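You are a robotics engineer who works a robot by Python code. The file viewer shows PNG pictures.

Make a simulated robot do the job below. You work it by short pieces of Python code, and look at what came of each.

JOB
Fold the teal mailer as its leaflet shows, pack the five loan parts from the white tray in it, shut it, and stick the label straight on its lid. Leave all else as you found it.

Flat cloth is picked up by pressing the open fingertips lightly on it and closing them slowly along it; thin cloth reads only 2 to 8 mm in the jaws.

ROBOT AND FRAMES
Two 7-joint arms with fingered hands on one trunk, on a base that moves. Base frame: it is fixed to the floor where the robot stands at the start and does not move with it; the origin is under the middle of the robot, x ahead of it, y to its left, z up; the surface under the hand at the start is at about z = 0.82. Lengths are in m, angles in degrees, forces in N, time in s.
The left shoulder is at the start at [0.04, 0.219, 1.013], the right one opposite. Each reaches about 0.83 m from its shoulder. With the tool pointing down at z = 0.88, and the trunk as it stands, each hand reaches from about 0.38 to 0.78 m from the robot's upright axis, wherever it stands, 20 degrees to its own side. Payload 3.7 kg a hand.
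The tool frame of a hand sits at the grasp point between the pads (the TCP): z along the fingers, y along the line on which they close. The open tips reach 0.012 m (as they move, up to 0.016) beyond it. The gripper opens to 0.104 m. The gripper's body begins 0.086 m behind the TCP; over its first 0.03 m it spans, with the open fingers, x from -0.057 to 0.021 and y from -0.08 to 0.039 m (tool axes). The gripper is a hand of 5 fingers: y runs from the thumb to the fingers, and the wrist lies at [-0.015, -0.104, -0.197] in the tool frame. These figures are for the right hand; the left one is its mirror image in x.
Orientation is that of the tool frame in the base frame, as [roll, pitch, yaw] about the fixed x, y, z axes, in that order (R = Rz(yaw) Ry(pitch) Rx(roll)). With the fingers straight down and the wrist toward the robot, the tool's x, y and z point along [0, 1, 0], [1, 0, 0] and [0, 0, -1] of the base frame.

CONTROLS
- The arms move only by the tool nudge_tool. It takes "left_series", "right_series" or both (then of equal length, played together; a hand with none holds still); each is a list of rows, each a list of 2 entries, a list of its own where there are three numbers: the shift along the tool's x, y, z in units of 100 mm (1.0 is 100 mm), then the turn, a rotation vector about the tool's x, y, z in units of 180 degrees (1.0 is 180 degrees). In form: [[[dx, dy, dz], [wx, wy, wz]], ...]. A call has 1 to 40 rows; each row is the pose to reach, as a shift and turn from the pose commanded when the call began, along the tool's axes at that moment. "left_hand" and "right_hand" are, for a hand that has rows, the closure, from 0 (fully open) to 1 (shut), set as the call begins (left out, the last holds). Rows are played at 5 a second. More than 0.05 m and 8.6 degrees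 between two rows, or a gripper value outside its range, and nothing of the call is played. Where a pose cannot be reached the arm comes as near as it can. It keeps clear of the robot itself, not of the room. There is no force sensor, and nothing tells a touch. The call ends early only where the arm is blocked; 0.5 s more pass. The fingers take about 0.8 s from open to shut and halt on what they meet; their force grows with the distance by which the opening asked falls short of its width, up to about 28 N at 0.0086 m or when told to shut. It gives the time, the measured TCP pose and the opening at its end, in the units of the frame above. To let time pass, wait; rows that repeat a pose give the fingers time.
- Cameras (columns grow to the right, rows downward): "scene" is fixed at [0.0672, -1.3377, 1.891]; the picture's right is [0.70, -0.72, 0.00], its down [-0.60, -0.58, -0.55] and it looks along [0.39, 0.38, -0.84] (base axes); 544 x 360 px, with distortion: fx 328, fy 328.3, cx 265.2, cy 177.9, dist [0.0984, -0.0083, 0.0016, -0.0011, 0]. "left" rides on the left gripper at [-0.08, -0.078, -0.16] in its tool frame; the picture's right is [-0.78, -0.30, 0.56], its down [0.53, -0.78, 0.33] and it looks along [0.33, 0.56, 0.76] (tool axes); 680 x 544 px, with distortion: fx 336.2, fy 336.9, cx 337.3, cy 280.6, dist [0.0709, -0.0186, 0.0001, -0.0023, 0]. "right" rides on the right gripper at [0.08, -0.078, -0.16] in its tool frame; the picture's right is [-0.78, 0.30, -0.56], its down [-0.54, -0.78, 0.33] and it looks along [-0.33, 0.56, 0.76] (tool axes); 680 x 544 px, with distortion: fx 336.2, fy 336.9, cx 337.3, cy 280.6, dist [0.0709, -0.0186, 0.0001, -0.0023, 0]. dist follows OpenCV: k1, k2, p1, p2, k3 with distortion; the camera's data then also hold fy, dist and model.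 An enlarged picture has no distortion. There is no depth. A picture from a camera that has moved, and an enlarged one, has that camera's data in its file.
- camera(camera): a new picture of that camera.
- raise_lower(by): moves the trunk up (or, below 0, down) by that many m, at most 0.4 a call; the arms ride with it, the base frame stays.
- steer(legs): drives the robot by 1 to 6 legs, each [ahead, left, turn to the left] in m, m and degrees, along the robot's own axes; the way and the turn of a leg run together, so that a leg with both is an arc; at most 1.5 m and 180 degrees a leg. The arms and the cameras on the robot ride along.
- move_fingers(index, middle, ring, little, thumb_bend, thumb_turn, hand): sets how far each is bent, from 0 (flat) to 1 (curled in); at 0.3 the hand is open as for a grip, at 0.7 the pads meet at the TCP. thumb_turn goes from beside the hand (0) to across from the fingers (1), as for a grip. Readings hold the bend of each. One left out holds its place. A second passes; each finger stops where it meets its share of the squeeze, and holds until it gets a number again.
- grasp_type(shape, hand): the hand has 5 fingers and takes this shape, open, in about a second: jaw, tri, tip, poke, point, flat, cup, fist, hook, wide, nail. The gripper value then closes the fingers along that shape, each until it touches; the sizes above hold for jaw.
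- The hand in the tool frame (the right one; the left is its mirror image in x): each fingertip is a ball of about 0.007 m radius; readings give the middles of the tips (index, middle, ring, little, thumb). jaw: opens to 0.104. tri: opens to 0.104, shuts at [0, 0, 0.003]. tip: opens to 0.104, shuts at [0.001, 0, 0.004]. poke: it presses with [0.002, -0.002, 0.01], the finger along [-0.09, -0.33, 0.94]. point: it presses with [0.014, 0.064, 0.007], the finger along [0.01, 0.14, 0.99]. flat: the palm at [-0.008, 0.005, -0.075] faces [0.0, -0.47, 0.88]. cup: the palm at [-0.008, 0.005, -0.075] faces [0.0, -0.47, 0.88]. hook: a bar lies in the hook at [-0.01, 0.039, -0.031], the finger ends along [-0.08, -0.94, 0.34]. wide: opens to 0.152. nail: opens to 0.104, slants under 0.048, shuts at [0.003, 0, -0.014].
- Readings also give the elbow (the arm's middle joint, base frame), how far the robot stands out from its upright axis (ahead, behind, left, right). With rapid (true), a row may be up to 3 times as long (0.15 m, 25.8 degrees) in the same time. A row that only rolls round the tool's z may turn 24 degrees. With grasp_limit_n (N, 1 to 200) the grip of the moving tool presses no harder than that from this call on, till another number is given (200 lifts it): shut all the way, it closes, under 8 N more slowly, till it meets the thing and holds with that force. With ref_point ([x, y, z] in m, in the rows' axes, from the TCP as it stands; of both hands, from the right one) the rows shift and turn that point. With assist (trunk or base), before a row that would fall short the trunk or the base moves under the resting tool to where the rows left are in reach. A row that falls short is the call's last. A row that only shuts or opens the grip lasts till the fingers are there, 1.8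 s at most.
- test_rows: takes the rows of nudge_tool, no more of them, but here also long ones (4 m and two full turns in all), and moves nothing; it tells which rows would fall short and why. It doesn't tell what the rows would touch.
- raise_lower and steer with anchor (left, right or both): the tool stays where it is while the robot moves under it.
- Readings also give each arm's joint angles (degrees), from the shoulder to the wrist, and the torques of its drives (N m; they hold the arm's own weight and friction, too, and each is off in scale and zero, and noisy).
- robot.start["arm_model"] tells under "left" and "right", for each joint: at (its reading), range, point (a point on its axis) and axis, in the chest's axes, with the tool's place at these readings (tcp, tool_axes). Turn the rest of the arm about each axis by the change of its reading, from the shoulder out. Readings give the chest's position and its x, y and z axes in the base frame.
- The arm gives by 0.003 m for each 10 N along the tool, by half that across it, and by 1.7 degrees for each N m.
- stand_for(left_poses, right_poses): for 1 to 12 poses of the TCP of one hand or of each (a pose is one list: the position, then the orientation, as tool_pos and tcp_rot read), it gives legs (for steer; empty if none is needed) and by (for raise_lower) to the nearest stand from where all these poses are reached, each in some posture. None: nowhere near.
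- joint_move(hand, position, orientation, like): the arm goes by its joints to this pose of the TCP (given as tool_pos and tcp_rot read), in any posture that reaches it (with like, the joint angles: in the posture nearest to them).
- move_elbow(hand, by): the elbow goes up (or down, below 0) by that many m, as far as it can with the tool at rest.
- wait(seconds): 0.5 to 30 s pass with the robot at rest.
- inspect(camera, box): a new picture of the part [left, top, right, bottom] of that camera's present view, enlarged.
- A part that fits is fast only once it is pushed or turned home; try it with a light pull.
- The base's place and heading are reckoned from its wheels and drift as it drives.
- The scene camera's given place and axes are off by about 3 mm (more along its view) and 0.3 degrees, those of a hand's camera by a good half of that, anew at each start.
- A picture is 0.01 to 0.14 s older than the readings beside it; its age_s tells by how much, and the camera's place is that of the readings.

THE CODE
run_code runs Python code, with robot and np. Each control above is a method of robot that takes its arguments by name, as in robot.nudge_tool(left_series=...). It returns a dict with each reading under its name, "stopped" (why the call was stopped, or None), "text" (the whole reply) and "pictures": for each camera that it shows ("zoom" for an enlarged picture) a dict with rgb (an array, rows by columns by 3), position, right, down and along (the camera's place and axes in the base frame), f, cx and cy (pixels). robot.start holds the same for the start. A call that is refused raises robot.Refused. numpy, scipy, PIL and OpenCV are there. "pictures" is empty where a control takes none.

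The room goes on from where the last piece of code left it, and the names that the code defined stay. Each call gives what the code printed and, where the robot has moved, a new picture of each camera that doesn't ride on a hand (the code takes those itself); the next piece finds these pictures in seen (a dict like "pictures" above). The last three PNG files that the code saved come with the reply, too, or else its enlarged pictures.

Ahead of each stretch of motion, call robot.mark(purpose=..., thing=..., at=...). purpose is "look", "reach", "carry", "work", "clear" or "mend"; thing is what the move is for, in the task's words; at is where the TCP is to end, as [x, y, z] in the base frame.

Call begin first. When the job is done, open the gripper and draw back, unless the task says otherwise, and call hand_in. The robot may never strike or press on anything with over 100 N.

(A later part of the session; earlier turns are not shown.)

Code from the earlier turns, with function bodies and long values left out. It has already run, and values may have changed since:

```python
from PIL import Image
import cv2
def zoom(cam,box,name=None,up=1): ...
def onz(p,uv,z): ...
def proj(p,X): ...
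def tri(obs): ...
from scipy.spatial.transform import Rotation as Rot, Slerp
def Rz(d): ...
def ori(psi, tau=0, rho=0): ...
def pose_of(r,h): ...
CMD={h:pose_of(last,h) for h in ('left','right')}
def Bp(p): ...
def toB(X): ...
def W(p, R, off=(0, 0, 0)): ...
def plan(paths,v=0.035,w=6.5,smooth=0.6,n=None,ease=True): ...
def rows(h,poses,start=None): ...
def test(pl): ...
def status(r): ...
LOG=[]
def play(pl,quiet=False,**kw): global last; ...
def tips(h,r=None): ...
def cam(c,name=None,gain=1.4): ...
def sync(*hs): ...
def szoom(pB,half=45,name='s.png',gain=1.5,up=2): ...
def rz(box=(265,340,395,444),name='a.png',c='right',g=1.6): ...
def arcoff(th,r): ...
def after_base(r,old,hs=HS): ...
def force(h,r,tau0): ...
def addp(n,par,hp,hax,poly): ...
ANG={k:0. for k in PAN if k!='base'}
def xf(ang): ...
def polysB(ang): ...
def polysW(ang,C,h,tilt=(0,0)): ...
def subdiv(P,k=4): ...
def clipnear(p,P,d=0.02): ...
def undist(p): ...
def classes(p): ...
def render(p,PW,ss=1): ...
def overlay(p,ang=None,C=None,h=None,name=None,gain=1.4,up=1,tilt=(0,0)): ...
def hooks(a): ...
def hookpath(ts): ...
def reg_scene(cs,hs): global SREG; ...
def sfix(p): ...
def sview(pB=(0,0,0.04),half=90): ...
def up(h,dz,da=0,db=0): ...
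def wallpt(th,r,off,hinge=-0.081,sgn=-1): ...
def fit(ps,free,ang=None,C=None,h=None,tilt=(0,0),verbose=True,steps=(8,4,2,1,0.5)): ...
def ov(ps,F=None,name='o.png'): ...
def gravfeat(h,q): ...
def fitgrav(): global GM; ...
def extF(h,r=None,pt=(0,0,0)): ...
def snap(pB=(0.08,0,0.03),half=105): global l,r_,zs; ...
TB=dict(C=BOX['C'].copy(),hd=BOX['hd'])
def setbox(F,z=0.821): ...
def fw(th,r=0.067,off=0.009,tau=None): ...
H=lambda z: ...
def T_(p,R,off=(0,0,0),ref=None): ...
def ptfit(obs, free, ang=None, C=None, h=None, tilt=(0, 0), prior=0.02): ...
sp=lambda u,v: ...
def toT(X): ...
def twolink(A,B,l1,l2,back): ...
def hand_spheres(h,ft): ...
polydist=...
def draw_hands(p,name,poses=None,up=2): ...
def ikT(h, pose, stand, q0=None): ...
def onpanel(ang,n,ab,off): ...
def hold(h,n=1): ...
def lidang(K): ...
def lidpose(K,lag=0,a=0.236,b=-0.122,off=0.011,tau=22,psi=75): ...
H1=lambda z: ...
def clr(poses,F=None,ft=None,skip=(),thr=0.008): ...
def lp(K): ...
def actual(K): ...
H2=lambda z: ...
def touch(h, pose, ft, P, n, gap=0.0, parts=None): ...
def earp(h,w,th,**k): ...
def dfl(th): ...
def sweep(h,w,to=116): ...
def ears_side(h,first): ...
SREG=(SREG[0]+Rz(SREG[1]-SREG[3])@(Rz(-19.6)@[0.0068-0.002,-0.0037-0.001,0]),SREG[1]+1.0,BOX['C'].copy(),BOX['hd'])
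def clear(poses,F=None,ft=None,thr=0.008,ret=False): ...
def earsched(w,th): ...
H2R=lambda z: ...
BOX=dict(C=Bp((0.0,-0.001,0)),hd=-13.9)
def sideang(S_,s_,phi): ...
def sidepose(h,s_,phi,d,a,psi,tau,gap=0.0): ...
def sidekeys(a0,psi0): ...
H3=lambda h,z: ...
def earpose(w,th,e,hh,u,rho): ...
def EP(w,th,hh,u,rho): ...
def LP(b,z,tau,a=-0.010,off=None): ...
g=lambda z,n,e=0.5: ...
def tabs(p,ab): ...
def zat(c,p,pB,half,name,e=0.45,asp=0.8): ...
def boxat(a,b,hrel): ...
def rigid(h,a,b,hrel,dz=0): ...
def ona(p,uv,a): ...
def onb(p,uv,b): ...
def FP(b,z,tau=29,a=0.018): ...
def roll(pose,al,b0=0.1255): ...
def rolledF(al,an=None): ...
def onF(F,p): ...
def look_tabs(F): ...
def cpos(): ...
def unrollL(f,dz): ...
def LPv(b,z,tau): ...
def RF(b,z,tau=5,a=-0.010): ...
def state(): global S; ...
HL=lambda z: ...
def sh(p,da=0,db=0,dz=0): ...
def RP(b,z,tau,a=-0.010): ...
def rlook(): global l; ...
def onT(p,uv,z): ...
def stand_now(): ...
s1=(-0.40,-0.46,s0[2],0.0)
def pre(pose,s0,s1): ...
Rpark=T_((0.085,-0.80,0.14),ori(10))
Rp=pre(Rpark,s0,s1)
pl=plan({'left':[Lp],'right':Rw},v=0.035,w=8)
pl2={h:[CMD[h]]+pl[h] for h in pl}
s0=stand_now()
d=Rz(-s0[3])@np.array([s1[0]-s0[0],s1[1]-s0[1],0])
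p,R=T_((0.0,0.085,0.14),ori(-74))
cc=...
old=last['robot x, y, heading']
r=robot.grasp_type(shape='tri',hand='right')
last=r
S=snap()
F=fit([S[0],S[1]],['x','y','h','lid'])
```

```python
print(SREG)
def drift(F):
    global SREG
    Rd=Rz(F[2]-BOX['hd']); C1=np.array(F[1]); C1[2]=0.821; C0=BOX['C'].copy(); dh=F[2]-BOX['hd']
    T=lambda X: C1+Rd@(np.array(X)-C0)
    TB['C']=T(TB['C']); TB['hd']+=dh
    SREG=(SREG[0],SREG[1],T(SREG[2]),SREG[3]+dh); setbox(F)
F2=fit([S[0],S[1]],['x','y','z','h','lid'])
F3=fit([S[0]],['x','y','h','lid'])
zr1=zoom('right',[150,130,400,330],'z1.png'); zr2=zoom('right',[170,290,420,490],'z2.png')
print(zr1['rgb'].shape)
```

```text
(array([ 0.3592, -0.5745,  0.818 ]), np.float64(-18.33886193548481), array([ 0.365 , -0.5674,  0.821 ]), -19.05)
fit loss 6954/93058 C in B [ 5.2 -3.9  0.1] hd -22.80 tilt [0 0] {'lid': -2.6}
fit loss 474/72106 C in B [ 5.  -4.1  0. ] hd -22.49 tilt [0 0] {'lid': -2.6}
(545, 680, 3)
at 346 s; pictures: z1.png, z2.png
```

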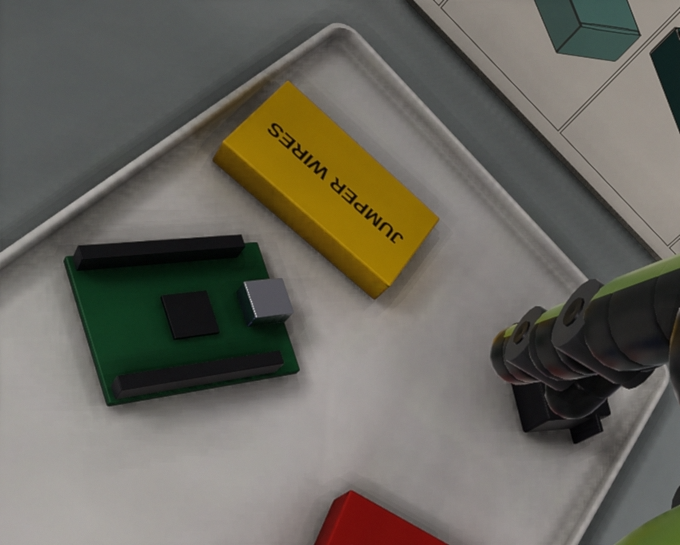

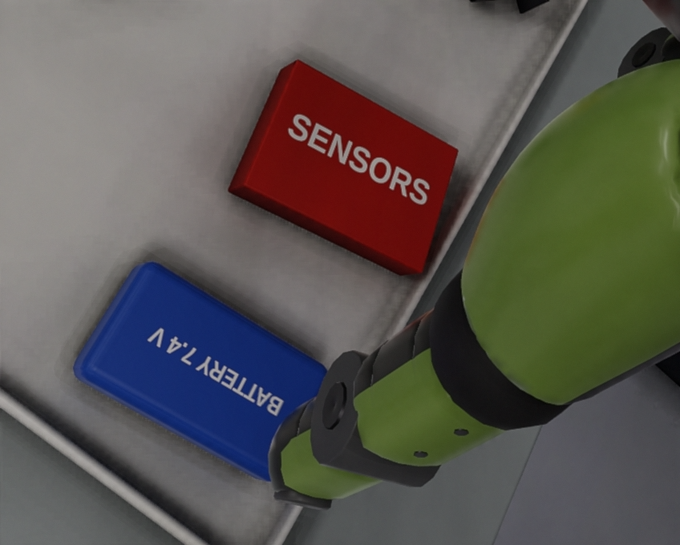

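```python
drift(F)
zs2=sfix(zoom('scene',[250,255,400,360],'z3.png'))
from scipy.optimize import least_squares
def cub(obs,x0,z0=0.003):
    # x: a,b,ang(long axis),L,Wd,H ; obs: (pic,uv,(sl,sw,top))
    def P(x,s): return TB['C']+Rz(TB['hd'])@(np.array([x[0],x[1],z0])+Rz(x[2])@[s[0]*x[3]/2,s[1]*x[4]/2,s[2]*x[5]])
    f=lambda x: np.concatenate([proj(p,P(x,s))[0]-uv for p,uv,s in obs])
    o=least_squares(f,x0,x_scale=[.001,.001,1,.001,.001,.001]); print(np.round(o.x*[1000,1000,1,1000,1000,1000],1),'res',np.round(o.fun,1)); return o.x
# long axis heading about -87: +l = right(-b), +w = far(+a)
wires=cub([(zr1,(288,81),(-1,1,1)),(zr1,(440,219),(1,1,1)),(zr1,(392,286),(1,-1,1)),(zr1,(220,148),(-1,-1,1)),(zr1,(213,160),(-1,-1,0)),(zr1,(376,299),(1,-1,0))],[0.231,-0.707,-87,0.078,0.046,0.025])
im=Image.fromarray(zr2['rgb']).crop((50,40,480,500)).resize((1075,1150),Image.LANCZOS); Image.fromarray((255*(np.array(im)/255.)**0.55).astype('uint8')).save('z2.png')
im=Image.fromarray(zr1['rgb']).crop((40,210,340,420)).resize((900,630),Image.LANCZOS); Image.fromarray((255*(np.array(im)/255.)**0.5).astype('uint8')).save('z1.png')
```

```text
[ 236.5 -706.7  -86.1   79.4   45.5   10.6] res [-1.1  0.3 -0.2 -1.4 -2.1  2.1  1.9 -2.1 -0.2  1.   1.6  0.2]
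at 348 s; pictures: z3.png, z2.png, z1.png
```

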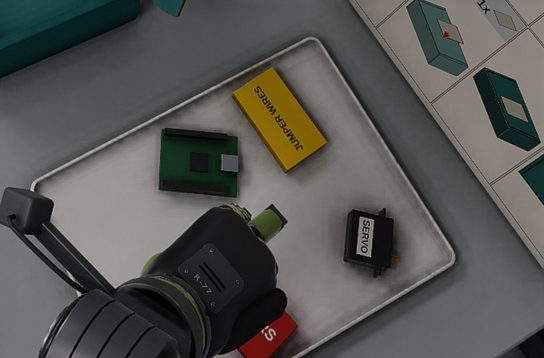

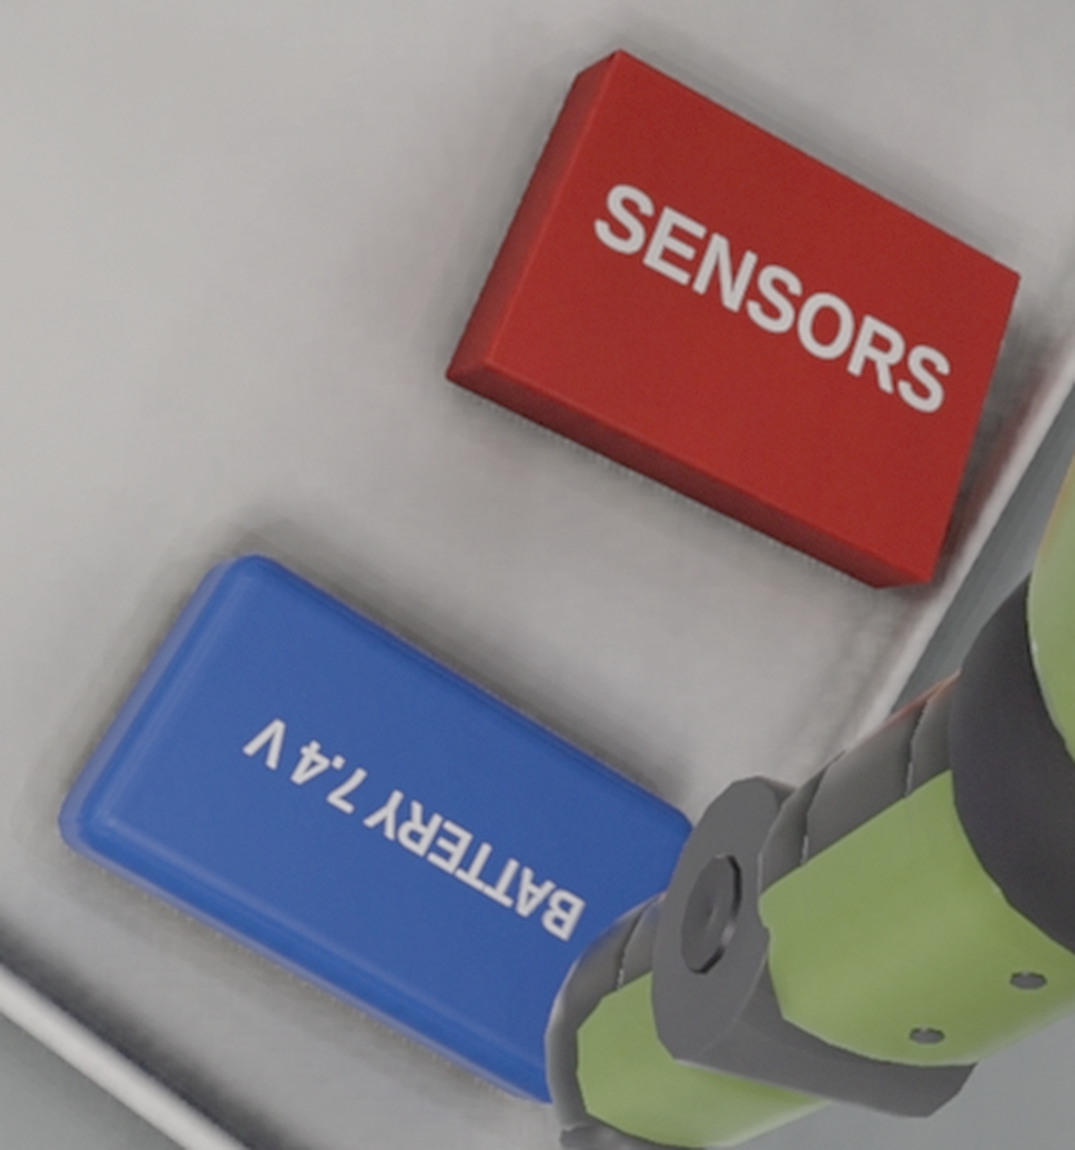

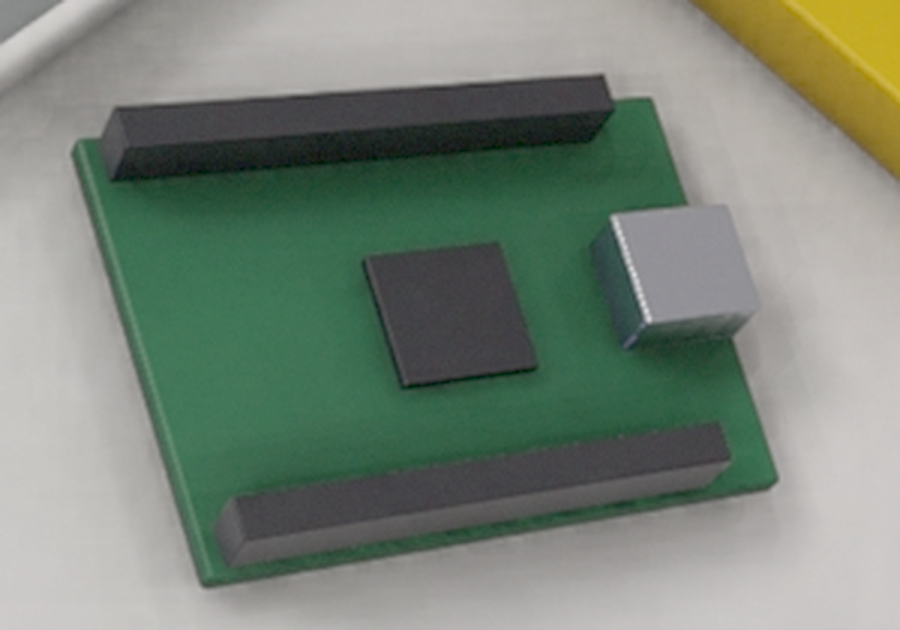

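```python
c2=lambda u,v:np.array([50+u/2.5,40+v/2.5])-0.3; c1=lambda u,v:np.array([40+u/3,210+v/3])-0.33
sens=cub([(zr2,c2(620,49),(-1,1,1)),(zr2,c2(1019,273),(1,1,1)),(zr2,c2(931,582),(1,-1,1)),(zr2,c2(487,365),(-1,-1,1)),(zr2,c2(574,76),(-1,1,0)),(zr2,c2(446,377),(-1,-1,0)),(zr2,c2(877,588),(1,-1,0))],[0.118,-0.82,-78,0.07,0.047,0.025])
for uv in ((78,139),(652,97),(778,478),(208,580)): print('pcb',np.round(onT(zr1,c1(*uv),0.005)*1000,1))
hd1=cub([(zr1,c1(116,107),(-1,1,1)),(zr1,c1(605,74),(1,1,1)),(zr1,c1(613,108),(1,-1,1)),(zr1,c1(125,148),(-1,-1,1)),(zr1,c1(112,180),(-1,-1,0)),(zr1,c1(598,139),(1,-1,0))],[0.16,-0.68,-35,0.058,0.005,0.008],z0=0.005)
hd2=cub([(zr1,c1(234,497),(-1,1,1)),(zr1,c1(722,422),(1,1,1)),(zr1,c1(731,459),(1,-1,1)),(zr1,c1(246,540),(-1,-1,1)),(zr1,c1(230,565),(-1,-1,0)),(zr1,c1(712,485),(1,-1,0))],[0.14,-0.72,-35,0.058,0.005,0.008],z0=0.005)
for uv in ((262,562),(100,822),(540,1070),(690,825),(410,833)): print('bat',np.round(onT(zr2,c2(*uv),0.02)*1000,1))
im=Image.fromarray(zr1['rgb']).crop((190,60,460,320)).resize((810,780),Image.LANCZOS); Image.fromarray((255*(np.array(im)/255.)**0.8).astype('uint8')).save('z1.png')
Image.fromarray((255*(np.array(Image.fromarray(zs2['rgb']).resize((1088,716),Image.LANCZOS))/255.)**0.5).astype('uint8')).save('z3.png')
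g(zoom('right',[230,140,330,220]),'z2.png',0.6)
```

```text
[ 122.1 -821.2  -77.6   70.6   46.8   14.3] res [-0.3  0.4  0.8  0.4 -0.3 -0.8 -0.2 -0.5  0.8 -0.3 -0.5  1.1 -0.1 -0.2]
pcb [[ 141.  -662.5    5. ]]
pcb [[ 196.2 -700.6    5. ]]
pcb [[ 167.3 -742.4    5. ]]
pcb [[ 111.7 -704.6    5. ]]
[ 164.3 -681.7  -34.4   55.8    4.7    7.6] res [-0.5  0.3 -0.1 -0.1  1.1  0.5  0.5 -0.   0.  -0.4 -1.  -0.4]
[ 138.9 -718.9  -34.6   55.9    4.9    7.6] res [-0.1  0.1 -0.3  0.   0.9  0.5  0.2  0.2 -0.1 -0.2 -0.7 -0.6]
bat [[  56.  -782.7   20. ]]
bat [[  24.9 -785.1   20. ]]
bat [[  30.  -844.3   20. ]]
bat [[  61.4 -845.8   20. ]]
bat [[  42.1 -815.6   20. ]]
at 350 s; pictures: z1.png, z3.png, z2.png
```

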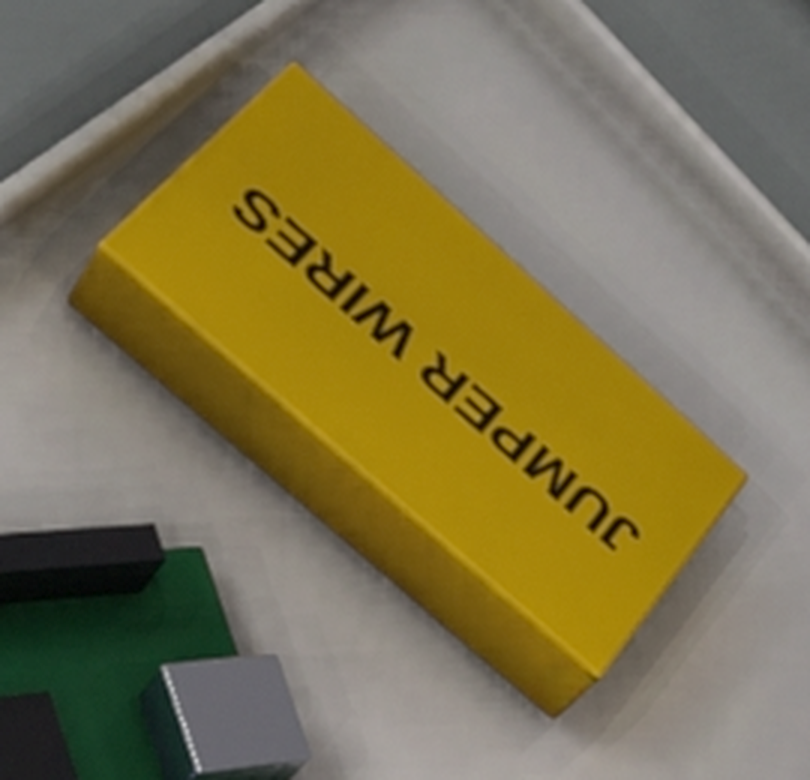

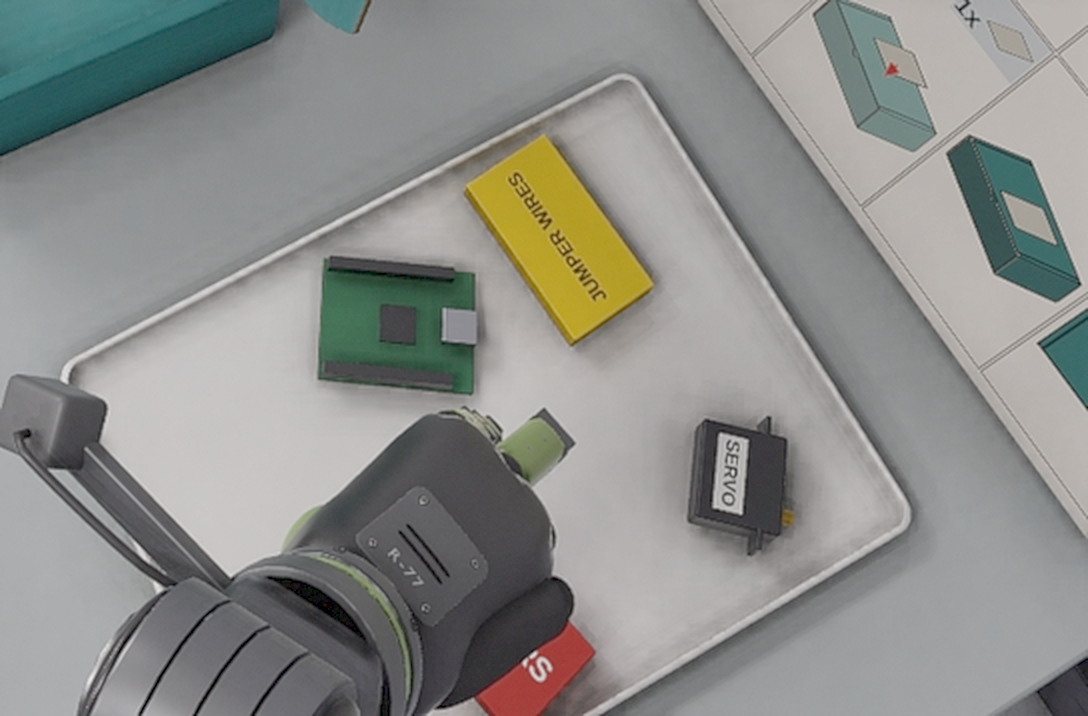

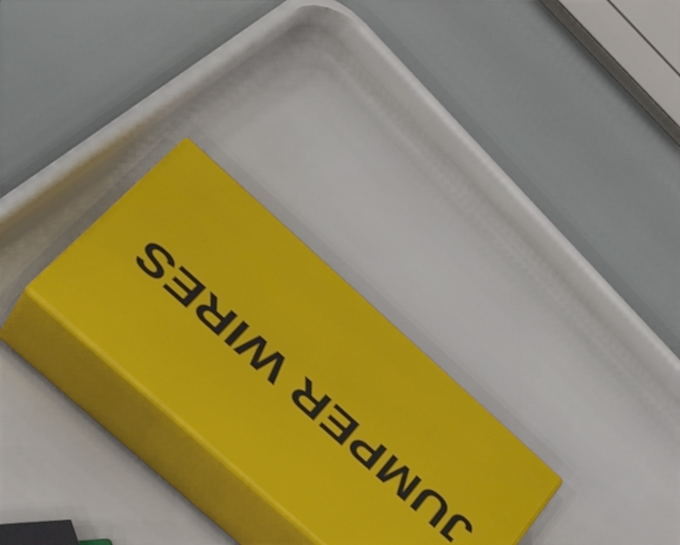

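```python
c3=lambda u,v:np.array([190+u/3,60+v/3])-0.33
wires=cub([(zr1,c3(295,62),(-1,1,1)),(zr1,c3(748,477),(1,1,1)),(zr1,c3(598,679),(1,-1,1)),(zr1,c3(103,243),(-1,-1,1)),(zr1,c3(68,298),(-1,-1,0)),(zr1,c3(556,717),(1,-1,0))],[0.231,-0.707,-87,0.078,0.046,0.025])
for nm,a_,b_ in [('w1',c3(295,62),(546,135)),('w2',c3(748,477),(654,285)),('w4',c3(103,243),(466,189)),('p1',c1(78,139),(323,257)),('p3',c1(778,478),(473,394)),('p4',c1(208,580),(318,378))]:
    X,e=tri([(zr1,a_),(zs2,np.array(b_)/2-0.25)]); print(nm,np.round(toT(X)*1000,1),np.round(np.array(e)*1000,1))
def trift(gap): 
    y=gap/2+0.007; return [[0.0087,y,0.0037],[-0.0088,y,0.0037],[-0.0245,-0.0076,-0.0512],[-0.0364,-0.009,-0.0576],[0,-y,0.002]]
PW=polysW(ANG,BOX['C'],BOX['hd'],(0,0))
def hclr(pose,gap,h='right',skip=('base',)):
    s,nm=hand_spheres(h,trift(gap)); X=pose[0]+s[:,:3]@pose[1].T
    return min((polydist(P,X)-s[:,3]-0.001).min() for n,P in PW.items() if n in('F','K','lid','tuck','iL','iR','rL','rR','wL','wR'))
for psi,rho in ((0,0),(90,0),(90,-8),(90,-14)):
  for gap in (0.042,0.054):
    ok=lambda a,b: min(hclr(W((a,b,z),ori(psi,0,rho)),gap) for z in (0.016,0.04,0.065,0.09))>0.004
    A=[a for a in np.arange(-0.07,0.07,0.002) if ok(a,0)]; Bb=[b for b in np.arange(-0.11,0.11,0.002) if ok(-0.004,b)]
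    print(psi,rho,gap,'a',np.round([min(A),max(A)],3),'b',np.round([min(Bb),max(Bb)],3))
```

```text
[ 235.6 -706.4  -87.2   78.9   43.8   12.5] res [ 0.   0.   0.2  0.1  0.2 -0.4 -0.5  0.2  0.4 -0.1 -0.3  0.2]
w1 [ 255.7 -665.7   15.3] [0.2 0.2]
w2 [ 258.3 -744.2   16.8] [0.4 0.4]
w4 [ 209.  -668.7   19.4] [0.2 0.2]
p1 [ 139.4 -661.7    8. ] [1.4 1.4]
p3 [ 164.8 -741.9    9.4] [0.2 0.2]
p4 [ 109.2 -704.3   11.8] [0.9 0.9]
0 0 0.042 a [-0.022  0.02 ] b [-0.058  0.092]
0 0 0.054 a [-0.018  0.018] b [-0.058  0.092]
90 0 0.042 a [-0.058  0.024] b [-0.058  0.056]
90 0 0.054 a [-0.058  0.024] b [-0.054  0.052]
90 -8 0.042 a [-0.048  0.034] b [-0.058  0.056]
90 -8 0.054 a [-0.048  0.034] b [-0.054  0.052]
90 -14 0.042 a [-0.042  0.04 ] b [-0.058  0.056]
90 -14 0.054 a [-0.042  0.04 ] b [-0.054  0.052]
at 350 s; pictures: none, as the robot has not moved
```

```python
def pickpose(x,off,z,tau=2):
    psi=x[2]+90; return T_(np.array([x[0],x[1],z])+Rz(psi)@[0,off,0],ori(psi,tau))
def statT(h='right'):
    p,R=pose_of(last,h); print('TB',np.round(toT(p)*1000,1),'tips',np.round(toT(p+np.array(last[h+'_fingertips'])@R.T)*1000,1).tolist(),'F',np.round(extF(h),1))
Pg=pickpose(sens,0.018,0.017)
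pl=plan({'right':[sh(Pg,0,0,0.04),Pg]},v=0.024); print(len(pl['right']),test(pl))
robot.mark(purpose='reach',thing='sensors box',at=list(map(float,Pg[0])))
r=play(pl,right_hand=0.36); statT()
pr=cam('right'); g(pr,'r.png',0.6); zr3=zoom('right',[230,210,430,450]); g(zr3,'z1.png',0.6)
```

```text
7 every row is in reach
right fingertips at the last pose, as now bent (base frame): [[0.323, -1.334, 0.836], [0.323, -1.352, 0.835], [0.255, -1.362, 0.893], [0.252, -1.373, 0.9], [0.205, -1.334, 0.836]]
t=354.4 
  l B [-38.4 242.3 138.3] err [ 4.6 -0.2 -1.7] 0.3deg gap 0.062 q [ 55  46 -30  84  92 -97 -53] elb z 1.0311
  r B [  48.8 -372.    18.3] err [-0.2 -0.4  1.3] 1.1deg gap 0.0671 q [ 32  59 -33  98  57 -59  12] elb z 1.0109
TB [ 118.  -804.    18.3] tips [[155.4, -786.3, 14.9], [159.2, -804.7, 14.7], [116.3, -829.4, 73.2], [117.2, -840.6, 79.9], [78.2, -812.9, 14.5]] F [ 0.8  0.5 -0.7]
at 354 s; pictures: scene, r.png, z1.png
```

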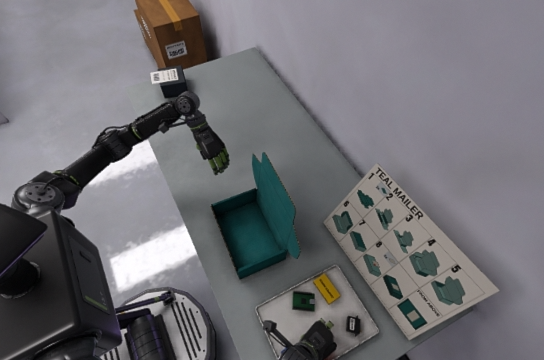

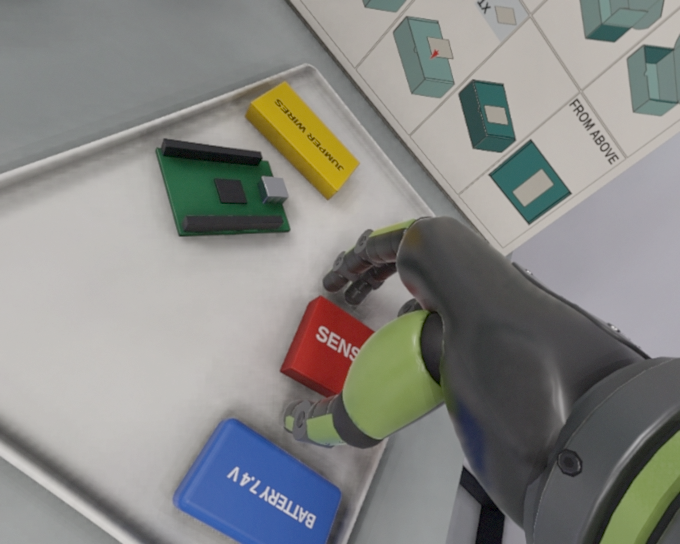

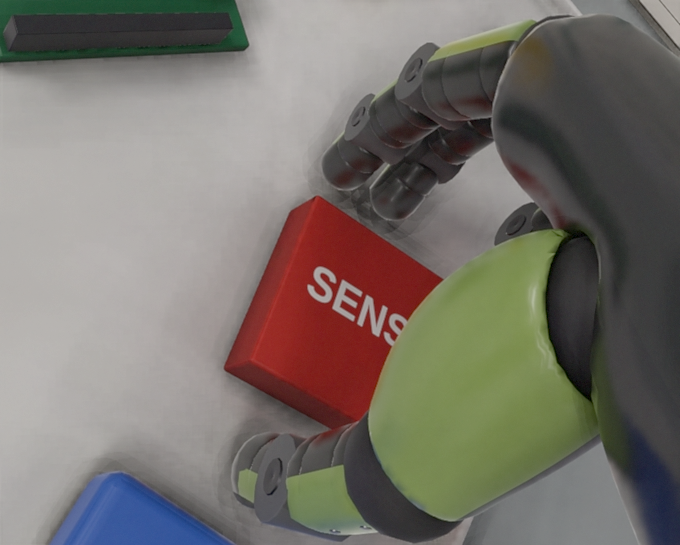

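```python
for nm,a_,b_ in [('tFL',c2(620,49),(317,196)),('tNL',c2(487,365),(243,364)),('bNL',c2(446,377),(223,368)),('bFL',c2(574,76),(290,211))]:
    X,e=tri([(zr2,a_),(zr3,np.array(b_))]); print(nm,np.round(toT(X)*1000,1),np.round(np.array(e)*1000,1))
zr4=zoom('right',[145,70,375,254]); g(zr4,'z1.png',0.55)
zr5=zoom('right',[160,400,350,544]); g(zr5,'z2.png',0.55)
zlf=zoom('right',[470,120,600,230]); g(zlf,'z3.png',0.8)
```

```text
tFL [ 138.7 -781.8   15.3] [0.2 0.2]
tNL [  99.9 -797.2   -5.6] [0.2 0.2]
bNL [  93.9 -792.4   -1.6] [0.4 0.4]
bFL [ 135.5 -780.6    6.4] [0.3 0.3]
at 354 s; pictures: z1.png, z2.png, z3.png
```

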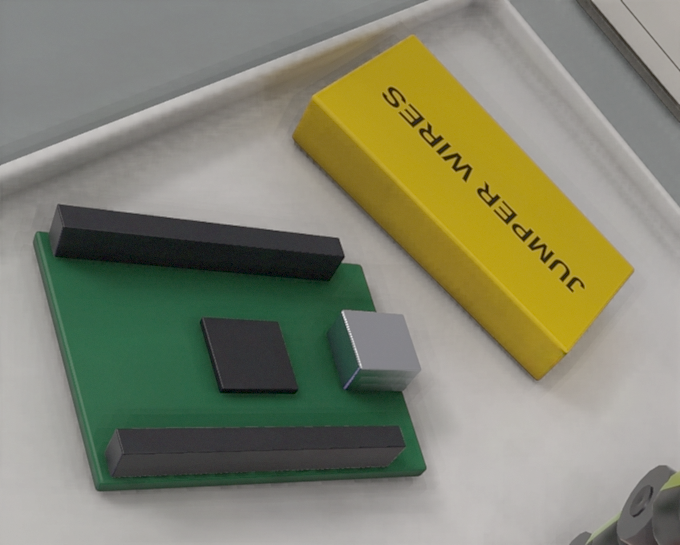

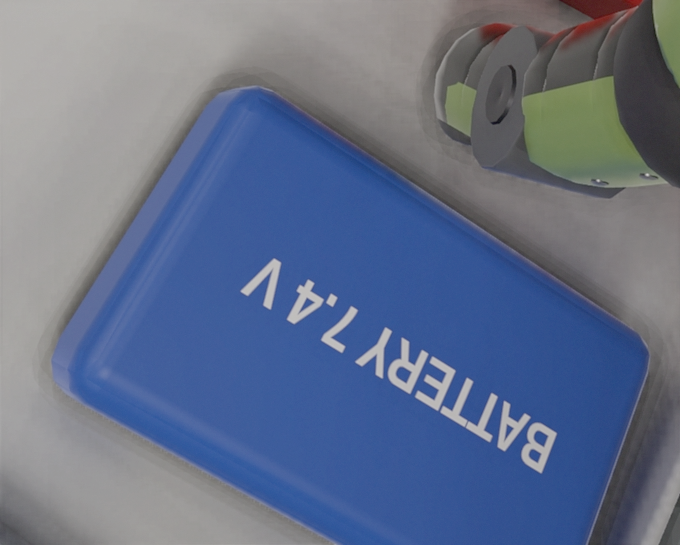

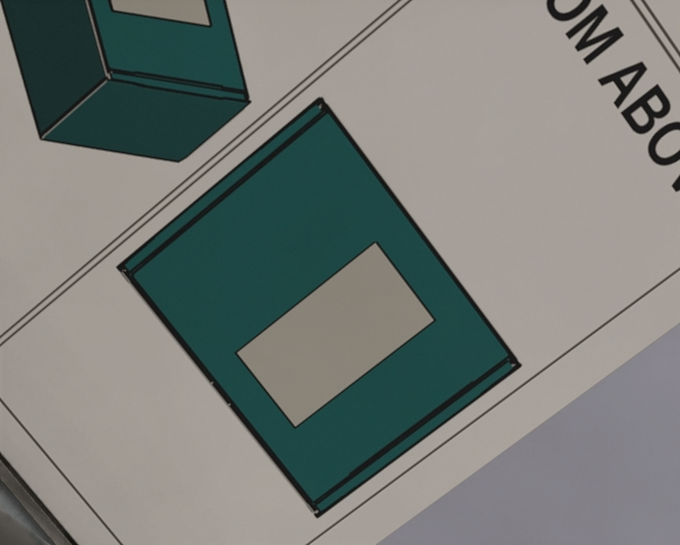

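```python
for nm,a_,b_ in [('w1',c3(295,62),(415,35)),('w2',c3(748,477),(635,269)),('w3',c3(598,679),(566,354)),('w4',c3(103,243),(313,95)),('w4b',c3(68,298),(293,139)),('w3b',c3(556,717),(537,380)),('p1',c1(78,139),(38,232)),('p2',c1(652,97),(360,264)),('p3',c1(778,478),(426,471)),('p4',c1(208,580),(100,487)),('h1',c1(116,107),(58,205)),('h2',c1(605,74),(341,238)),('h3',c1(731,459),(406,449)),('h4',c1(246,540),(124,453))]:
    X,e=tri([(zr1,a_),(zr4,np.array(b_))]); print(nm,np.round(toT(X)*1000,1),np.round(np.array(e)*1000,1))
for uv in ((255,88),(72,392),(650,350),(398,368)): print('bat',np.round(onT(zr5,uv,0.016)*1000,1))
for uv in ((262,553),(70,835),(545,1100),(410,833)): print('bat0',np.round(onT(zr2,c2(*uv),0.016)*1000,1))
for uv,z in (((317,196),0.0165),((243,364),0.0165),((223,368),0.002)): print('sens',np.round(onT(zr3,uv,z)*1000,1))
H=cv2.getPerspectiveTransform(np.float32([[118,267],[323,97],[522,365],[317,517]]),np.float32([[-83,125.5],[83,125.5],[83,-125.5],[-83,-125.5]]))
print(cv2.perspectiveTransform(np.float32([[[235,352],[376,241],[435,320],[295,428],[221,394]]]),H))
```

```text
w1 [ 255.1 -666.1   16. ] [0.1 0.1]
w2 [ 258.  -744.4   16.9] [0.2 0.2]
w3 [ 215.6 -746.7   15.3] [0.2 0.2]
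w4 [ 211.6 -668.    15.9] [0.2 0.2]
w4b [ 213.3 -667.6    0.9] [0.1 0.1]
w3b [ 216.2 -746.6    2.4] [0.3 0.3]
p1 [ 140.7 -662.6    5.6] [0.1 0.1]
p2 [ 194.8 -700.5    6.8] [0.2 0.2]
p3 [ 168.2 -742.5    3.6] [0. 0.]
p4 [ 112.4 -704.5    3.3] [0. 0.]
h1 [ 141.6 -664.4   14.8] [0.1 0.1]
h2 [ 186.4 -696.    16. ] [0.1 0.1]
h3 [ 159.7 -736.4   13.9] [0.1 0.1]
h4 [ 112.7 -705.3   16.9] [0. 0.]
bat [[  57.4 -781.7   16. ]]
bat [[  23.6 -784.9   16. ]]
bat [[  62.9 -848.1   16. ]]
bat [[  43.3 -816.5   16. ]]
bat0 [[  57.7 -782.9   16. ]]
bat0 [[  22.8 -784.1   16. ]]
bat0 [[  28.3 -848.4   16. ]]
bat0 [[  42.8 -816.9   16. ]]
sens [[ 137.8 -781.3   16.5]]
sens [[  90.5 -790.2   16.5]]
sens [[  92.7 -791.1    2. ]]
[[[-57.5602  18.6673]
  [ 56.4736  18.4303]
  [ 56.3011 -56.763 ]
  [-57.4989 -57.4146]
  [-82.0069  -0.3483]]]
at 354 s; pictures: none, as the robot has not moved
```

```python
Pg=sh(CMD['right'],0.0005,0,-0.004)
r=play({'right':[Pg]},quiet=True)
r=play({'right':[Pg]},right_hand=1.0,grasp_limit_n=12); statT()
zr6=zoom('right',[230,210,430,450]); g(zr6,'z1.png',0.6)
```

```text
t=356.9 
  l B [-38.6 242.4 138.3] err [ 4.3 -0.1 -1.7] 0.3deg gap 0.062 q [ 55  46 -30  84  92 -97 -53] elb z 1.0311
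  r B [  48.7 -372.6   14.3] err [-0.8 -1.   1.3] 1.1deg gap 0.0406 q [ 32  59 -33  97  57 -59  12] elb z 1.007
TB [ 117.9 -804.5   14.3] tips [[138.7, -791.7, 10.3], [142.7, -808.1, 11.0], [115.4, -831.0, 74.4], [117.6, -840.1, 80.6], [85.5, -812.0, 10.6]] F [ 1.8  0.5 -2.8]
at 357 s; pictures: scene, z1.png
```

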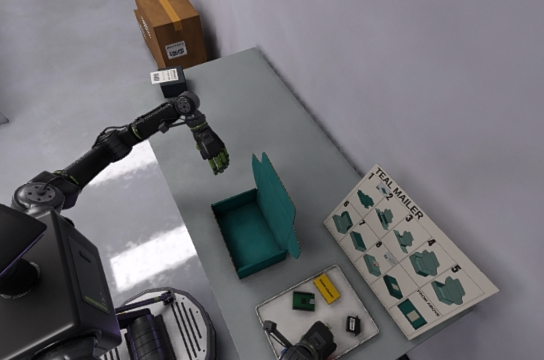

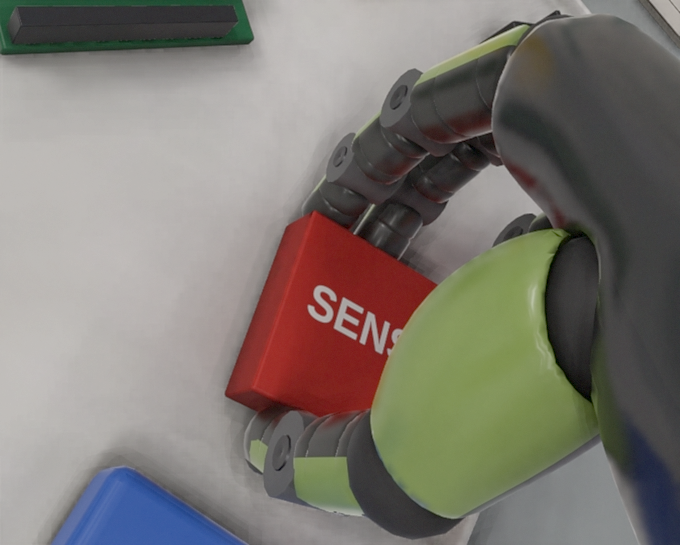

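```python
def intool(X,h='right'):
    p,R=pose_of(last,h); return (np.atleast_2d(X)-p)@R
for uv,z in (((314,210),0.0165),((225,397),0.002),((288,225),0.002),((436,281),0.0165),((316,416),0.002)): print(np.round(intool(onz(zr6,np.array(uv,float),0.821+z))*1000,1))
def partclr(pose,cen,L,Wd):
    pts=np.array([[cen[0]+sx*L/2,cen[1]+sy*Wd/2,z] for sx in np.linspace(-1,1,5) for sy in (-1,0,1) for z in (0.012,-0.003)]); X=pose[0]+pts@pose[1].T
    PW=polysW(ANG,BOX['C'],BOX['hd'],(0,0))
    return min(polydist(P,X).min()-0.001 for n,P in PW.items() if n in('F','K','lid','tuck','iL','iR','sR','sL','rL','rR','wL','wR'))
def carry_plan(Pp,back=0.010,v=0.035,w=8.0,via=None):
    p0=CMD['right']; b0=toB(p0[0]); b1=toB(Pp[0])
    sl=Slerp([0,1],Rot.from_matrix([p0[1],Pp[1]]))
    a_hi=min(b1[0]-back,0.005) if b1[0]>-0.02 else b1[0]+back
    wps=[(p0[0]+[0,0,0.04],p0[1]),(Bp((min(b0[0],0.02)*0.5+0.0,min(-0.20,(b0[1]-0.15)/2),0.125)) if via is None else Bp(via),sl(0.5).as_matrix()),(Bp((a_hi,b1[1]-0.012,0.125)),sl(0.97).as_matrix()),(Bp((a_hi,b1[1],0.075)),Pp[1]),(Bp((a_hi,b1[1],b1[2]+0.02)),Pp[1]),Pp]
    return plan({'right':wps},v=v,w=w,smooth=0.6)
def show(pl,gap,cen,L,Wd):
    global PW
    PW=polysW(ANG,BOX['C'],BOX['hd'],(0,0))
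    for i,p in enumerate(pl['right']): print(i,np.round(toB(p[0])*1000),'hand %.0f part %.0f'%(hclr(p,gap)*1000,partclr(p,cen,L,Wd)*1000),clr({'right':p,'left':CMD['left']},skip=('/F','/K','/lid','/i','/s','/e','/r','/base','/table','/w')))
cen=(-0.0175,-0.0035)
Pp=W((0.0395,0.024,0.0145),ori(90,2),(cen[0],cen[1],0))
pl=carry_plan(Pp); show(pl,0.047,cen,0.071,0.046); print(test(pl))
```

```text
[[17.1 18.9 -2. ]]
[[ 14.8 -28.4  11.7]]
[[16.7 19.4 12.5]]
[[-23.9  21.3  -1.6]]
[[ -9.6 -22.2  12. ]]
0 [  49. -370.   31.] hand 165 part 200 
1 [  45. -360.   58.] hand 148 part 178 
2 [  37. -337.   75.] hand 120 part 152 
3 [  28. -313.   91.] hand 91 part 128 
4 [  20. -288.  107.] hand 68 part 109 
5 [  13. -262.  120.] hand 50 part 91 
6 [  10. -230.  125.] hand 36 part 64 
7 [   9. -195.  125.] hand 27 part 34 
8 [   8. -160.  125.] hand 25 part 20 
9 [   8. -126.  125.] hand 28 part 22 
10 [  7. -91. 125.] hand 30 part 24 
11 [  6. -56. 125.] hand 31 part 25 
12 [  6. -22. 125.] hand 32 part 27 
13 [  5.   8. 118.] hand 33 part 28 
14 [ 5. 22. 93.] hand 32 part 26 
15 [ 6. 27. 59.] hand 28 part 24 
16 [14. 27. 27.] hand 17 part 13 
17 [22. 27. 15.] hand 8 part 5 
every row is in reach
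right fingertips at the last pose, as now bent (base frame): [[0.394, -0.935, 0.828], [0.41, -0.94, 0.828], [0.413, -0.977, 0.891], [0.423, -0.981, 0.897], [0.38, -0.991, 0.828]]
at 357 s; pictures: scene
```

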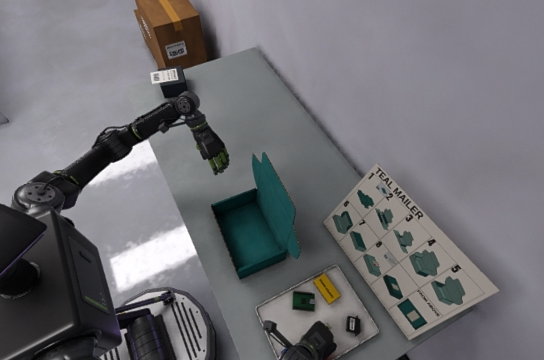

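```python
cen=(-0.0195,-0.0025)
Pp=W((0.040,0.024,0.0145),ori(87.3,2),(cen[0],cen[1],0))
pl=carry_plan(Pp)
robot.mark(purpose='carry',thing='sensors box',at=list(map(float,Pp[0])))
r=play(pl); print(np.round(tips('right')*1000,1),extF('right'))
S=snap(); g(S[1],'r.png',0.55); g(S[0],'l.png',0.55); F=fit(S[:2],['x','y','h','lid'])
```

```text
t=361.0 
  l B [-40.1 242.8 138.7] err [ 2.8  0.2 -1.3] 0.3deg gap 0.062 q [ 55  46 -30  84  92 -97 -53] elb z 1.0323
  r B [19.9 29.3 14.2] err [-0.7  1.9 -0.4] 0.9deg gap 0.0398 q [ 58   8 -54  67  72 -71 -40] elb z 0.9868
[[13.1 52.8 10.4]
 [29.8 52.3 10.4]
 [45.2 23.2 80.3]
 [57.2 21.1 84.2]
 [17.4 -5.4 11.2]] [ 2.8  2.5 -8.9]
fit loss 2081/154073 C in B [-1.7 -3.8  0. ] hd -21.37 tilt [0 0] {'lid': -3.0}
at 361 s; pictures: scene, r.png, l.png
```

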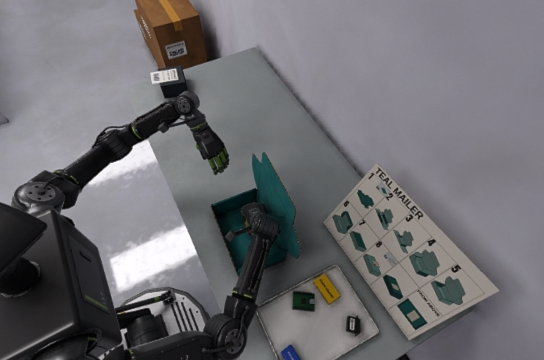

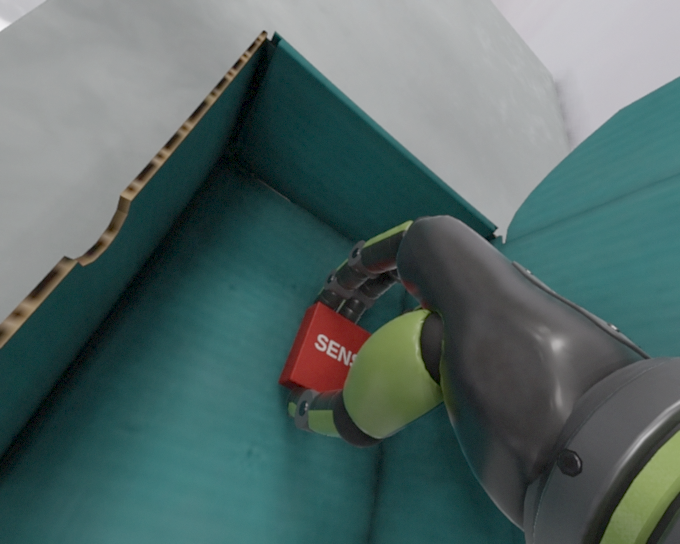

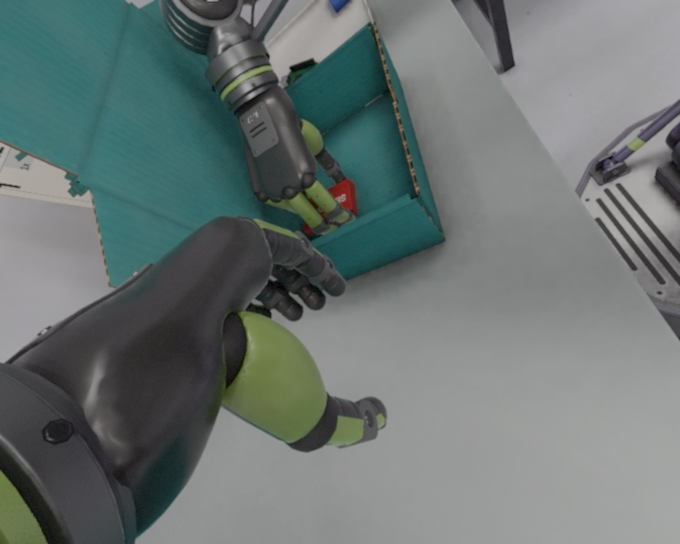

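```python
Bold=dict(BOX); setbox(F)
wires=np.array([0.2352,-0.7064,-87.6,0.0786,0.043,0.014])
ftg=lambda gap:{'right':trift(gap)}
for off,dpsi,rho in ((0.021,0,0),(0.021,0,5),(0.021,0,10),(-0.021,0,0),(0,0,0)):
    psi=wires[2]+90
    Pg=T_(np.array([wires[0],wires[1],0.013])+Rz(psi)@[0,off,0],ori(psi,2,rho))
    print(off,rho,np.round(toB(Pg[0])*1000),[clr({'right':sh(Pg,0,0,dz)},ft=ftg(0.06),skip=('table',),thr=0.05) for dz in (0,0.03)],np.round(toB(Pg[0]+Pg[1]@[0.086,-0.086,-0.17])*1000))
print(ikT('right',Pg,stand_now()))
```

```text
0.021 0 [ 149. -242.   13.] ['r.wrist/wR:44 r.palm/wR:44 r.cam/wR:24 r.rod/wR:33', 'r.wrist/wR:44 r.palm/wR:42 r.cam/wR:27 r.rod/wR:36'] [  47. -168.  180.]
0.021 5 [ 149. -242.   13.] ['r.cam/wR:22 r.rod/wR:35', 'r.cam/wR:25 r.rod/wR:38'] [  49. -182.  187.]
0.021 10 [ 149. -242.   13.] ['r.cam/wR:23 r.rod/wR:41', 'r.cam/wR:28 r.rod/wR:44'] [  51. -198.  192.]
-0.021 0 [ 154. -283.   13.] ['r.cam/wR:26 r.rod/wR:47', 'r.cam/wR:29 r.rod/wR:50'] [  52. -209.  180.]
0 0 [ 152. -262.   13.] ['r.cam/wR:21 r.rod/wR:36', 'r.cam/wR:24 r.rod/wR:39'] [  50. -188.  180.]
err 0.000 mg  54 q [ 55  36 -52  74  42 -61  29] elbz 1.01 wrist [ 0.53 -0.27  1.03]
at 361 s; pictures: none, as the robot has not moved
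```

```python
def reach_plan(Pg,v=0.035,w=8.0,via=None):
    p0=CMD['right']; b0=toB(p0[0]); b1=toB(Pg[0]); sl=Slerp([0,1],Rot.from_matrix([p0[1],Pg[1]]))
    ah=min(b0[0]-0.012,0.005) if b0[0]>-0.02 else b0[0]+0.008
    wps=[(Bp((b0[0],b0[1],b0[2]+0.022)),p0[1]),(Bp((ah,b0[1],0.09)),p0[1]),(Bp((0.0,b0[1]-0.04,0.125)),sl(0.06).as_matrix()),(Bp(via or (0.015,-0.19,0.12)),sl(0.6).as_matrix()),(Pg[0]+[0,0,0.045],Pg[1]),Pg]
    return plan({'right':wps},v=v,w=w,smooth=0.6)
def showr(pl,gap,thr=0.025):
    for i,p in enumerate(pl['right']): print(i,np.round(toB(p[0])*1000),clr({'right':p,'left':CMD['left']},ft=ftg(gap),skip=('/base','/table','/e'),thr=thr))
Pg=pickpose(wires,0.021,0.013)
pl=reach_plan(Pg,via=(0.025,-0.20,0.12)); showr(pl,0.058,0.018); print(test(pl))
```

```text
0 [21. 31. 33.] r.little/K:12 r.palm/lid:13 r.little/lid:10
1 [13. 30. 66.] 
2 [ 5. 20. 94.] 
3 [  2.  -3. 115.] 
4 [  3. -34. 123.] 
5 [  8. -67. 123.] 
6 [  12. -101.  123.] 
7 [  16. -135.  122.] 
8 [  21. -169.  121.] r.little/wR:15
9 [  33. -196.  116.] r.index/wR:16 r.middle/wR:1 r.ring/wR:14
10 [  57. -211.  104.] r.palm/wR:15 r.index/wR:-8 r.middle/wR:7
11 [  86. -221.   89.] r.palm/wR:13 r.index/wR:13
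12 [ 115. -230.   75.] 
13 [ 140. -239.   56.] 
14 [ 148. -241.   28.] 
15 [ 149. -242.   13.] 
every row is in reach
right fingertips at the last pose, as now bent (base frame): [[0.434, -1.256, 0.828], [0.43, -1.273, 0.828], [0.399, -1.281, 0.898], [0.395, -1.292, 0.903], [0.376, -1.249, 0.828]]
at 361 s; pictures: scene
```

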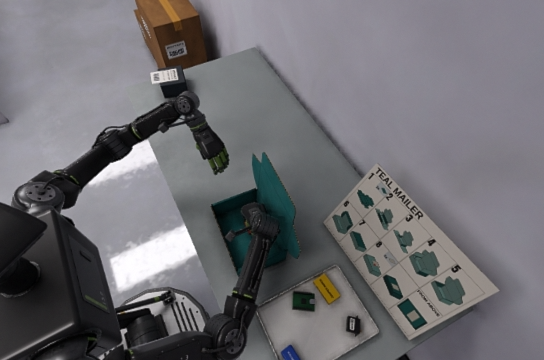

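```python
def reach_plan(Pg,vias,v=0.035,w=8.0):
    p0=CMD['right']; b0=toB(p0[0]); sl=Slerp([0,1],Rot.from_matrix([p0[1],Pg[1]]))
    ah=min(b0[0]-0.012,0.005) if b0[0]>-0.02 else b0[0]+0.008
    wps=[(Bp((b0[0],b0[1],b0[2]+0.022)),p0[1]),(Bp((ah,b0[1],0.09)),p0[1]),(Bp((min(ah,0),b0[1]-0.035,0.125)),sl(0.05).as_matrix())]+[(Bp(q),sl(t).as_matrix()) for q,t in vias]+[(Pg[0]+[0,0,0.04],Pg[1]),Pg]
    return plan({'right':wps},v=v,w=w,smooth=0.6)
pl=reach_plan(Pg,[((0.0,-0.195,0.118),0.55),((0.06,-0.25,0.085),0.82)]); showr(pl,0.058,0.022); print(test(pl))
```

```text
0 [21. 31. 33.] r.little/K:12 r.palm/lid:13 r.little/lid:10
1 [13. 30. 66.] r.little/lid:21
2 [ 5. 21. 95.] 
3 [  1.  -1. 116.] 
4 [  0. -32. 123.] 
5 [  0. -66. 123.] 
6 [  -0. -100.  121.] 
7 [   0. -134.  120.] 
8 [   1. -168.  119.] 
9 [   8. -197.  114.] 
10 [  27. -220.  103.] r.index/wR:17 r.middle/wR:13
11 [  50. -238.   91.] r.index/wR:20
12 [  77. -247.   79.] 
13 [ 108. -245.   68.] 
14 [ 136. -243.   53.] 
15 [ 148. -242.   28.] 
16 [ 149. -242.   13.] 
every row is in reach
right fingertips at the last pose, as now bent (base frame): [[0.434, -1.256, 0.828], [0.43, -1.273, 0.828], [0.399, -1.281, 0.898], [0.395, -1.292, 0.903], [0.376, -1.249, 0.828]]
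at 361 s; pictures: scene
```

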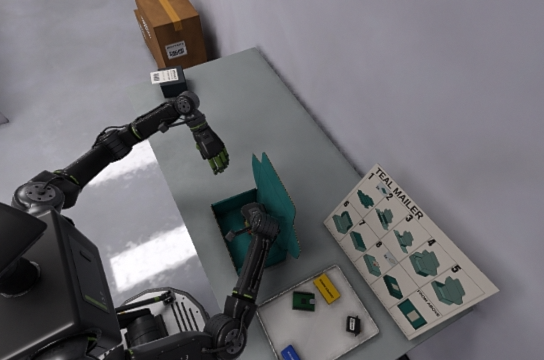

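```python
robot.mark(purpose='reach',thing='jumper wires box',at=list(map(float,Pg[0])))
r=play({'right':[CMD['right']]+pl['right']},right_hand=0.45); statT()
pr=cam('right'); g(pr,'r.png',0.6); zr3=zoom('right',[230,210,430,450]); g(zr3,'z1.png',0.6); l=cam('left'); zl=zoom('left',[270,70,430,250]); g(zl,'l.png',0.55)
```

```text
t=365.7 
  l B [-32.8 247.5 138.5] err [ 3.2  0.3 -1.5] 0.3deg gap 0.062 q [ 55  46 -30  84  92 -97 -53] elb z 1.0323
  r B [ 147.4 -242.3   15.5] err [-1.6 -0.6  2.5] 1.0deg gap 0.0584 q [ 52  31 -45  76  36 -67  27] elb z 0.9856
TB [ 232.7 -685.9   15.5] tips [[268.2, -674.7, 11.2], [269.7, -693.7, 12.4], [225.4, -710.7, 70.9], [224.9, -721.8, 77.8], [196.2, -687.6, 10.9]] F [ 1.4  0.4 -6.9]
at 366 s; pictures: scene, r.png, z1.png, l.png
```

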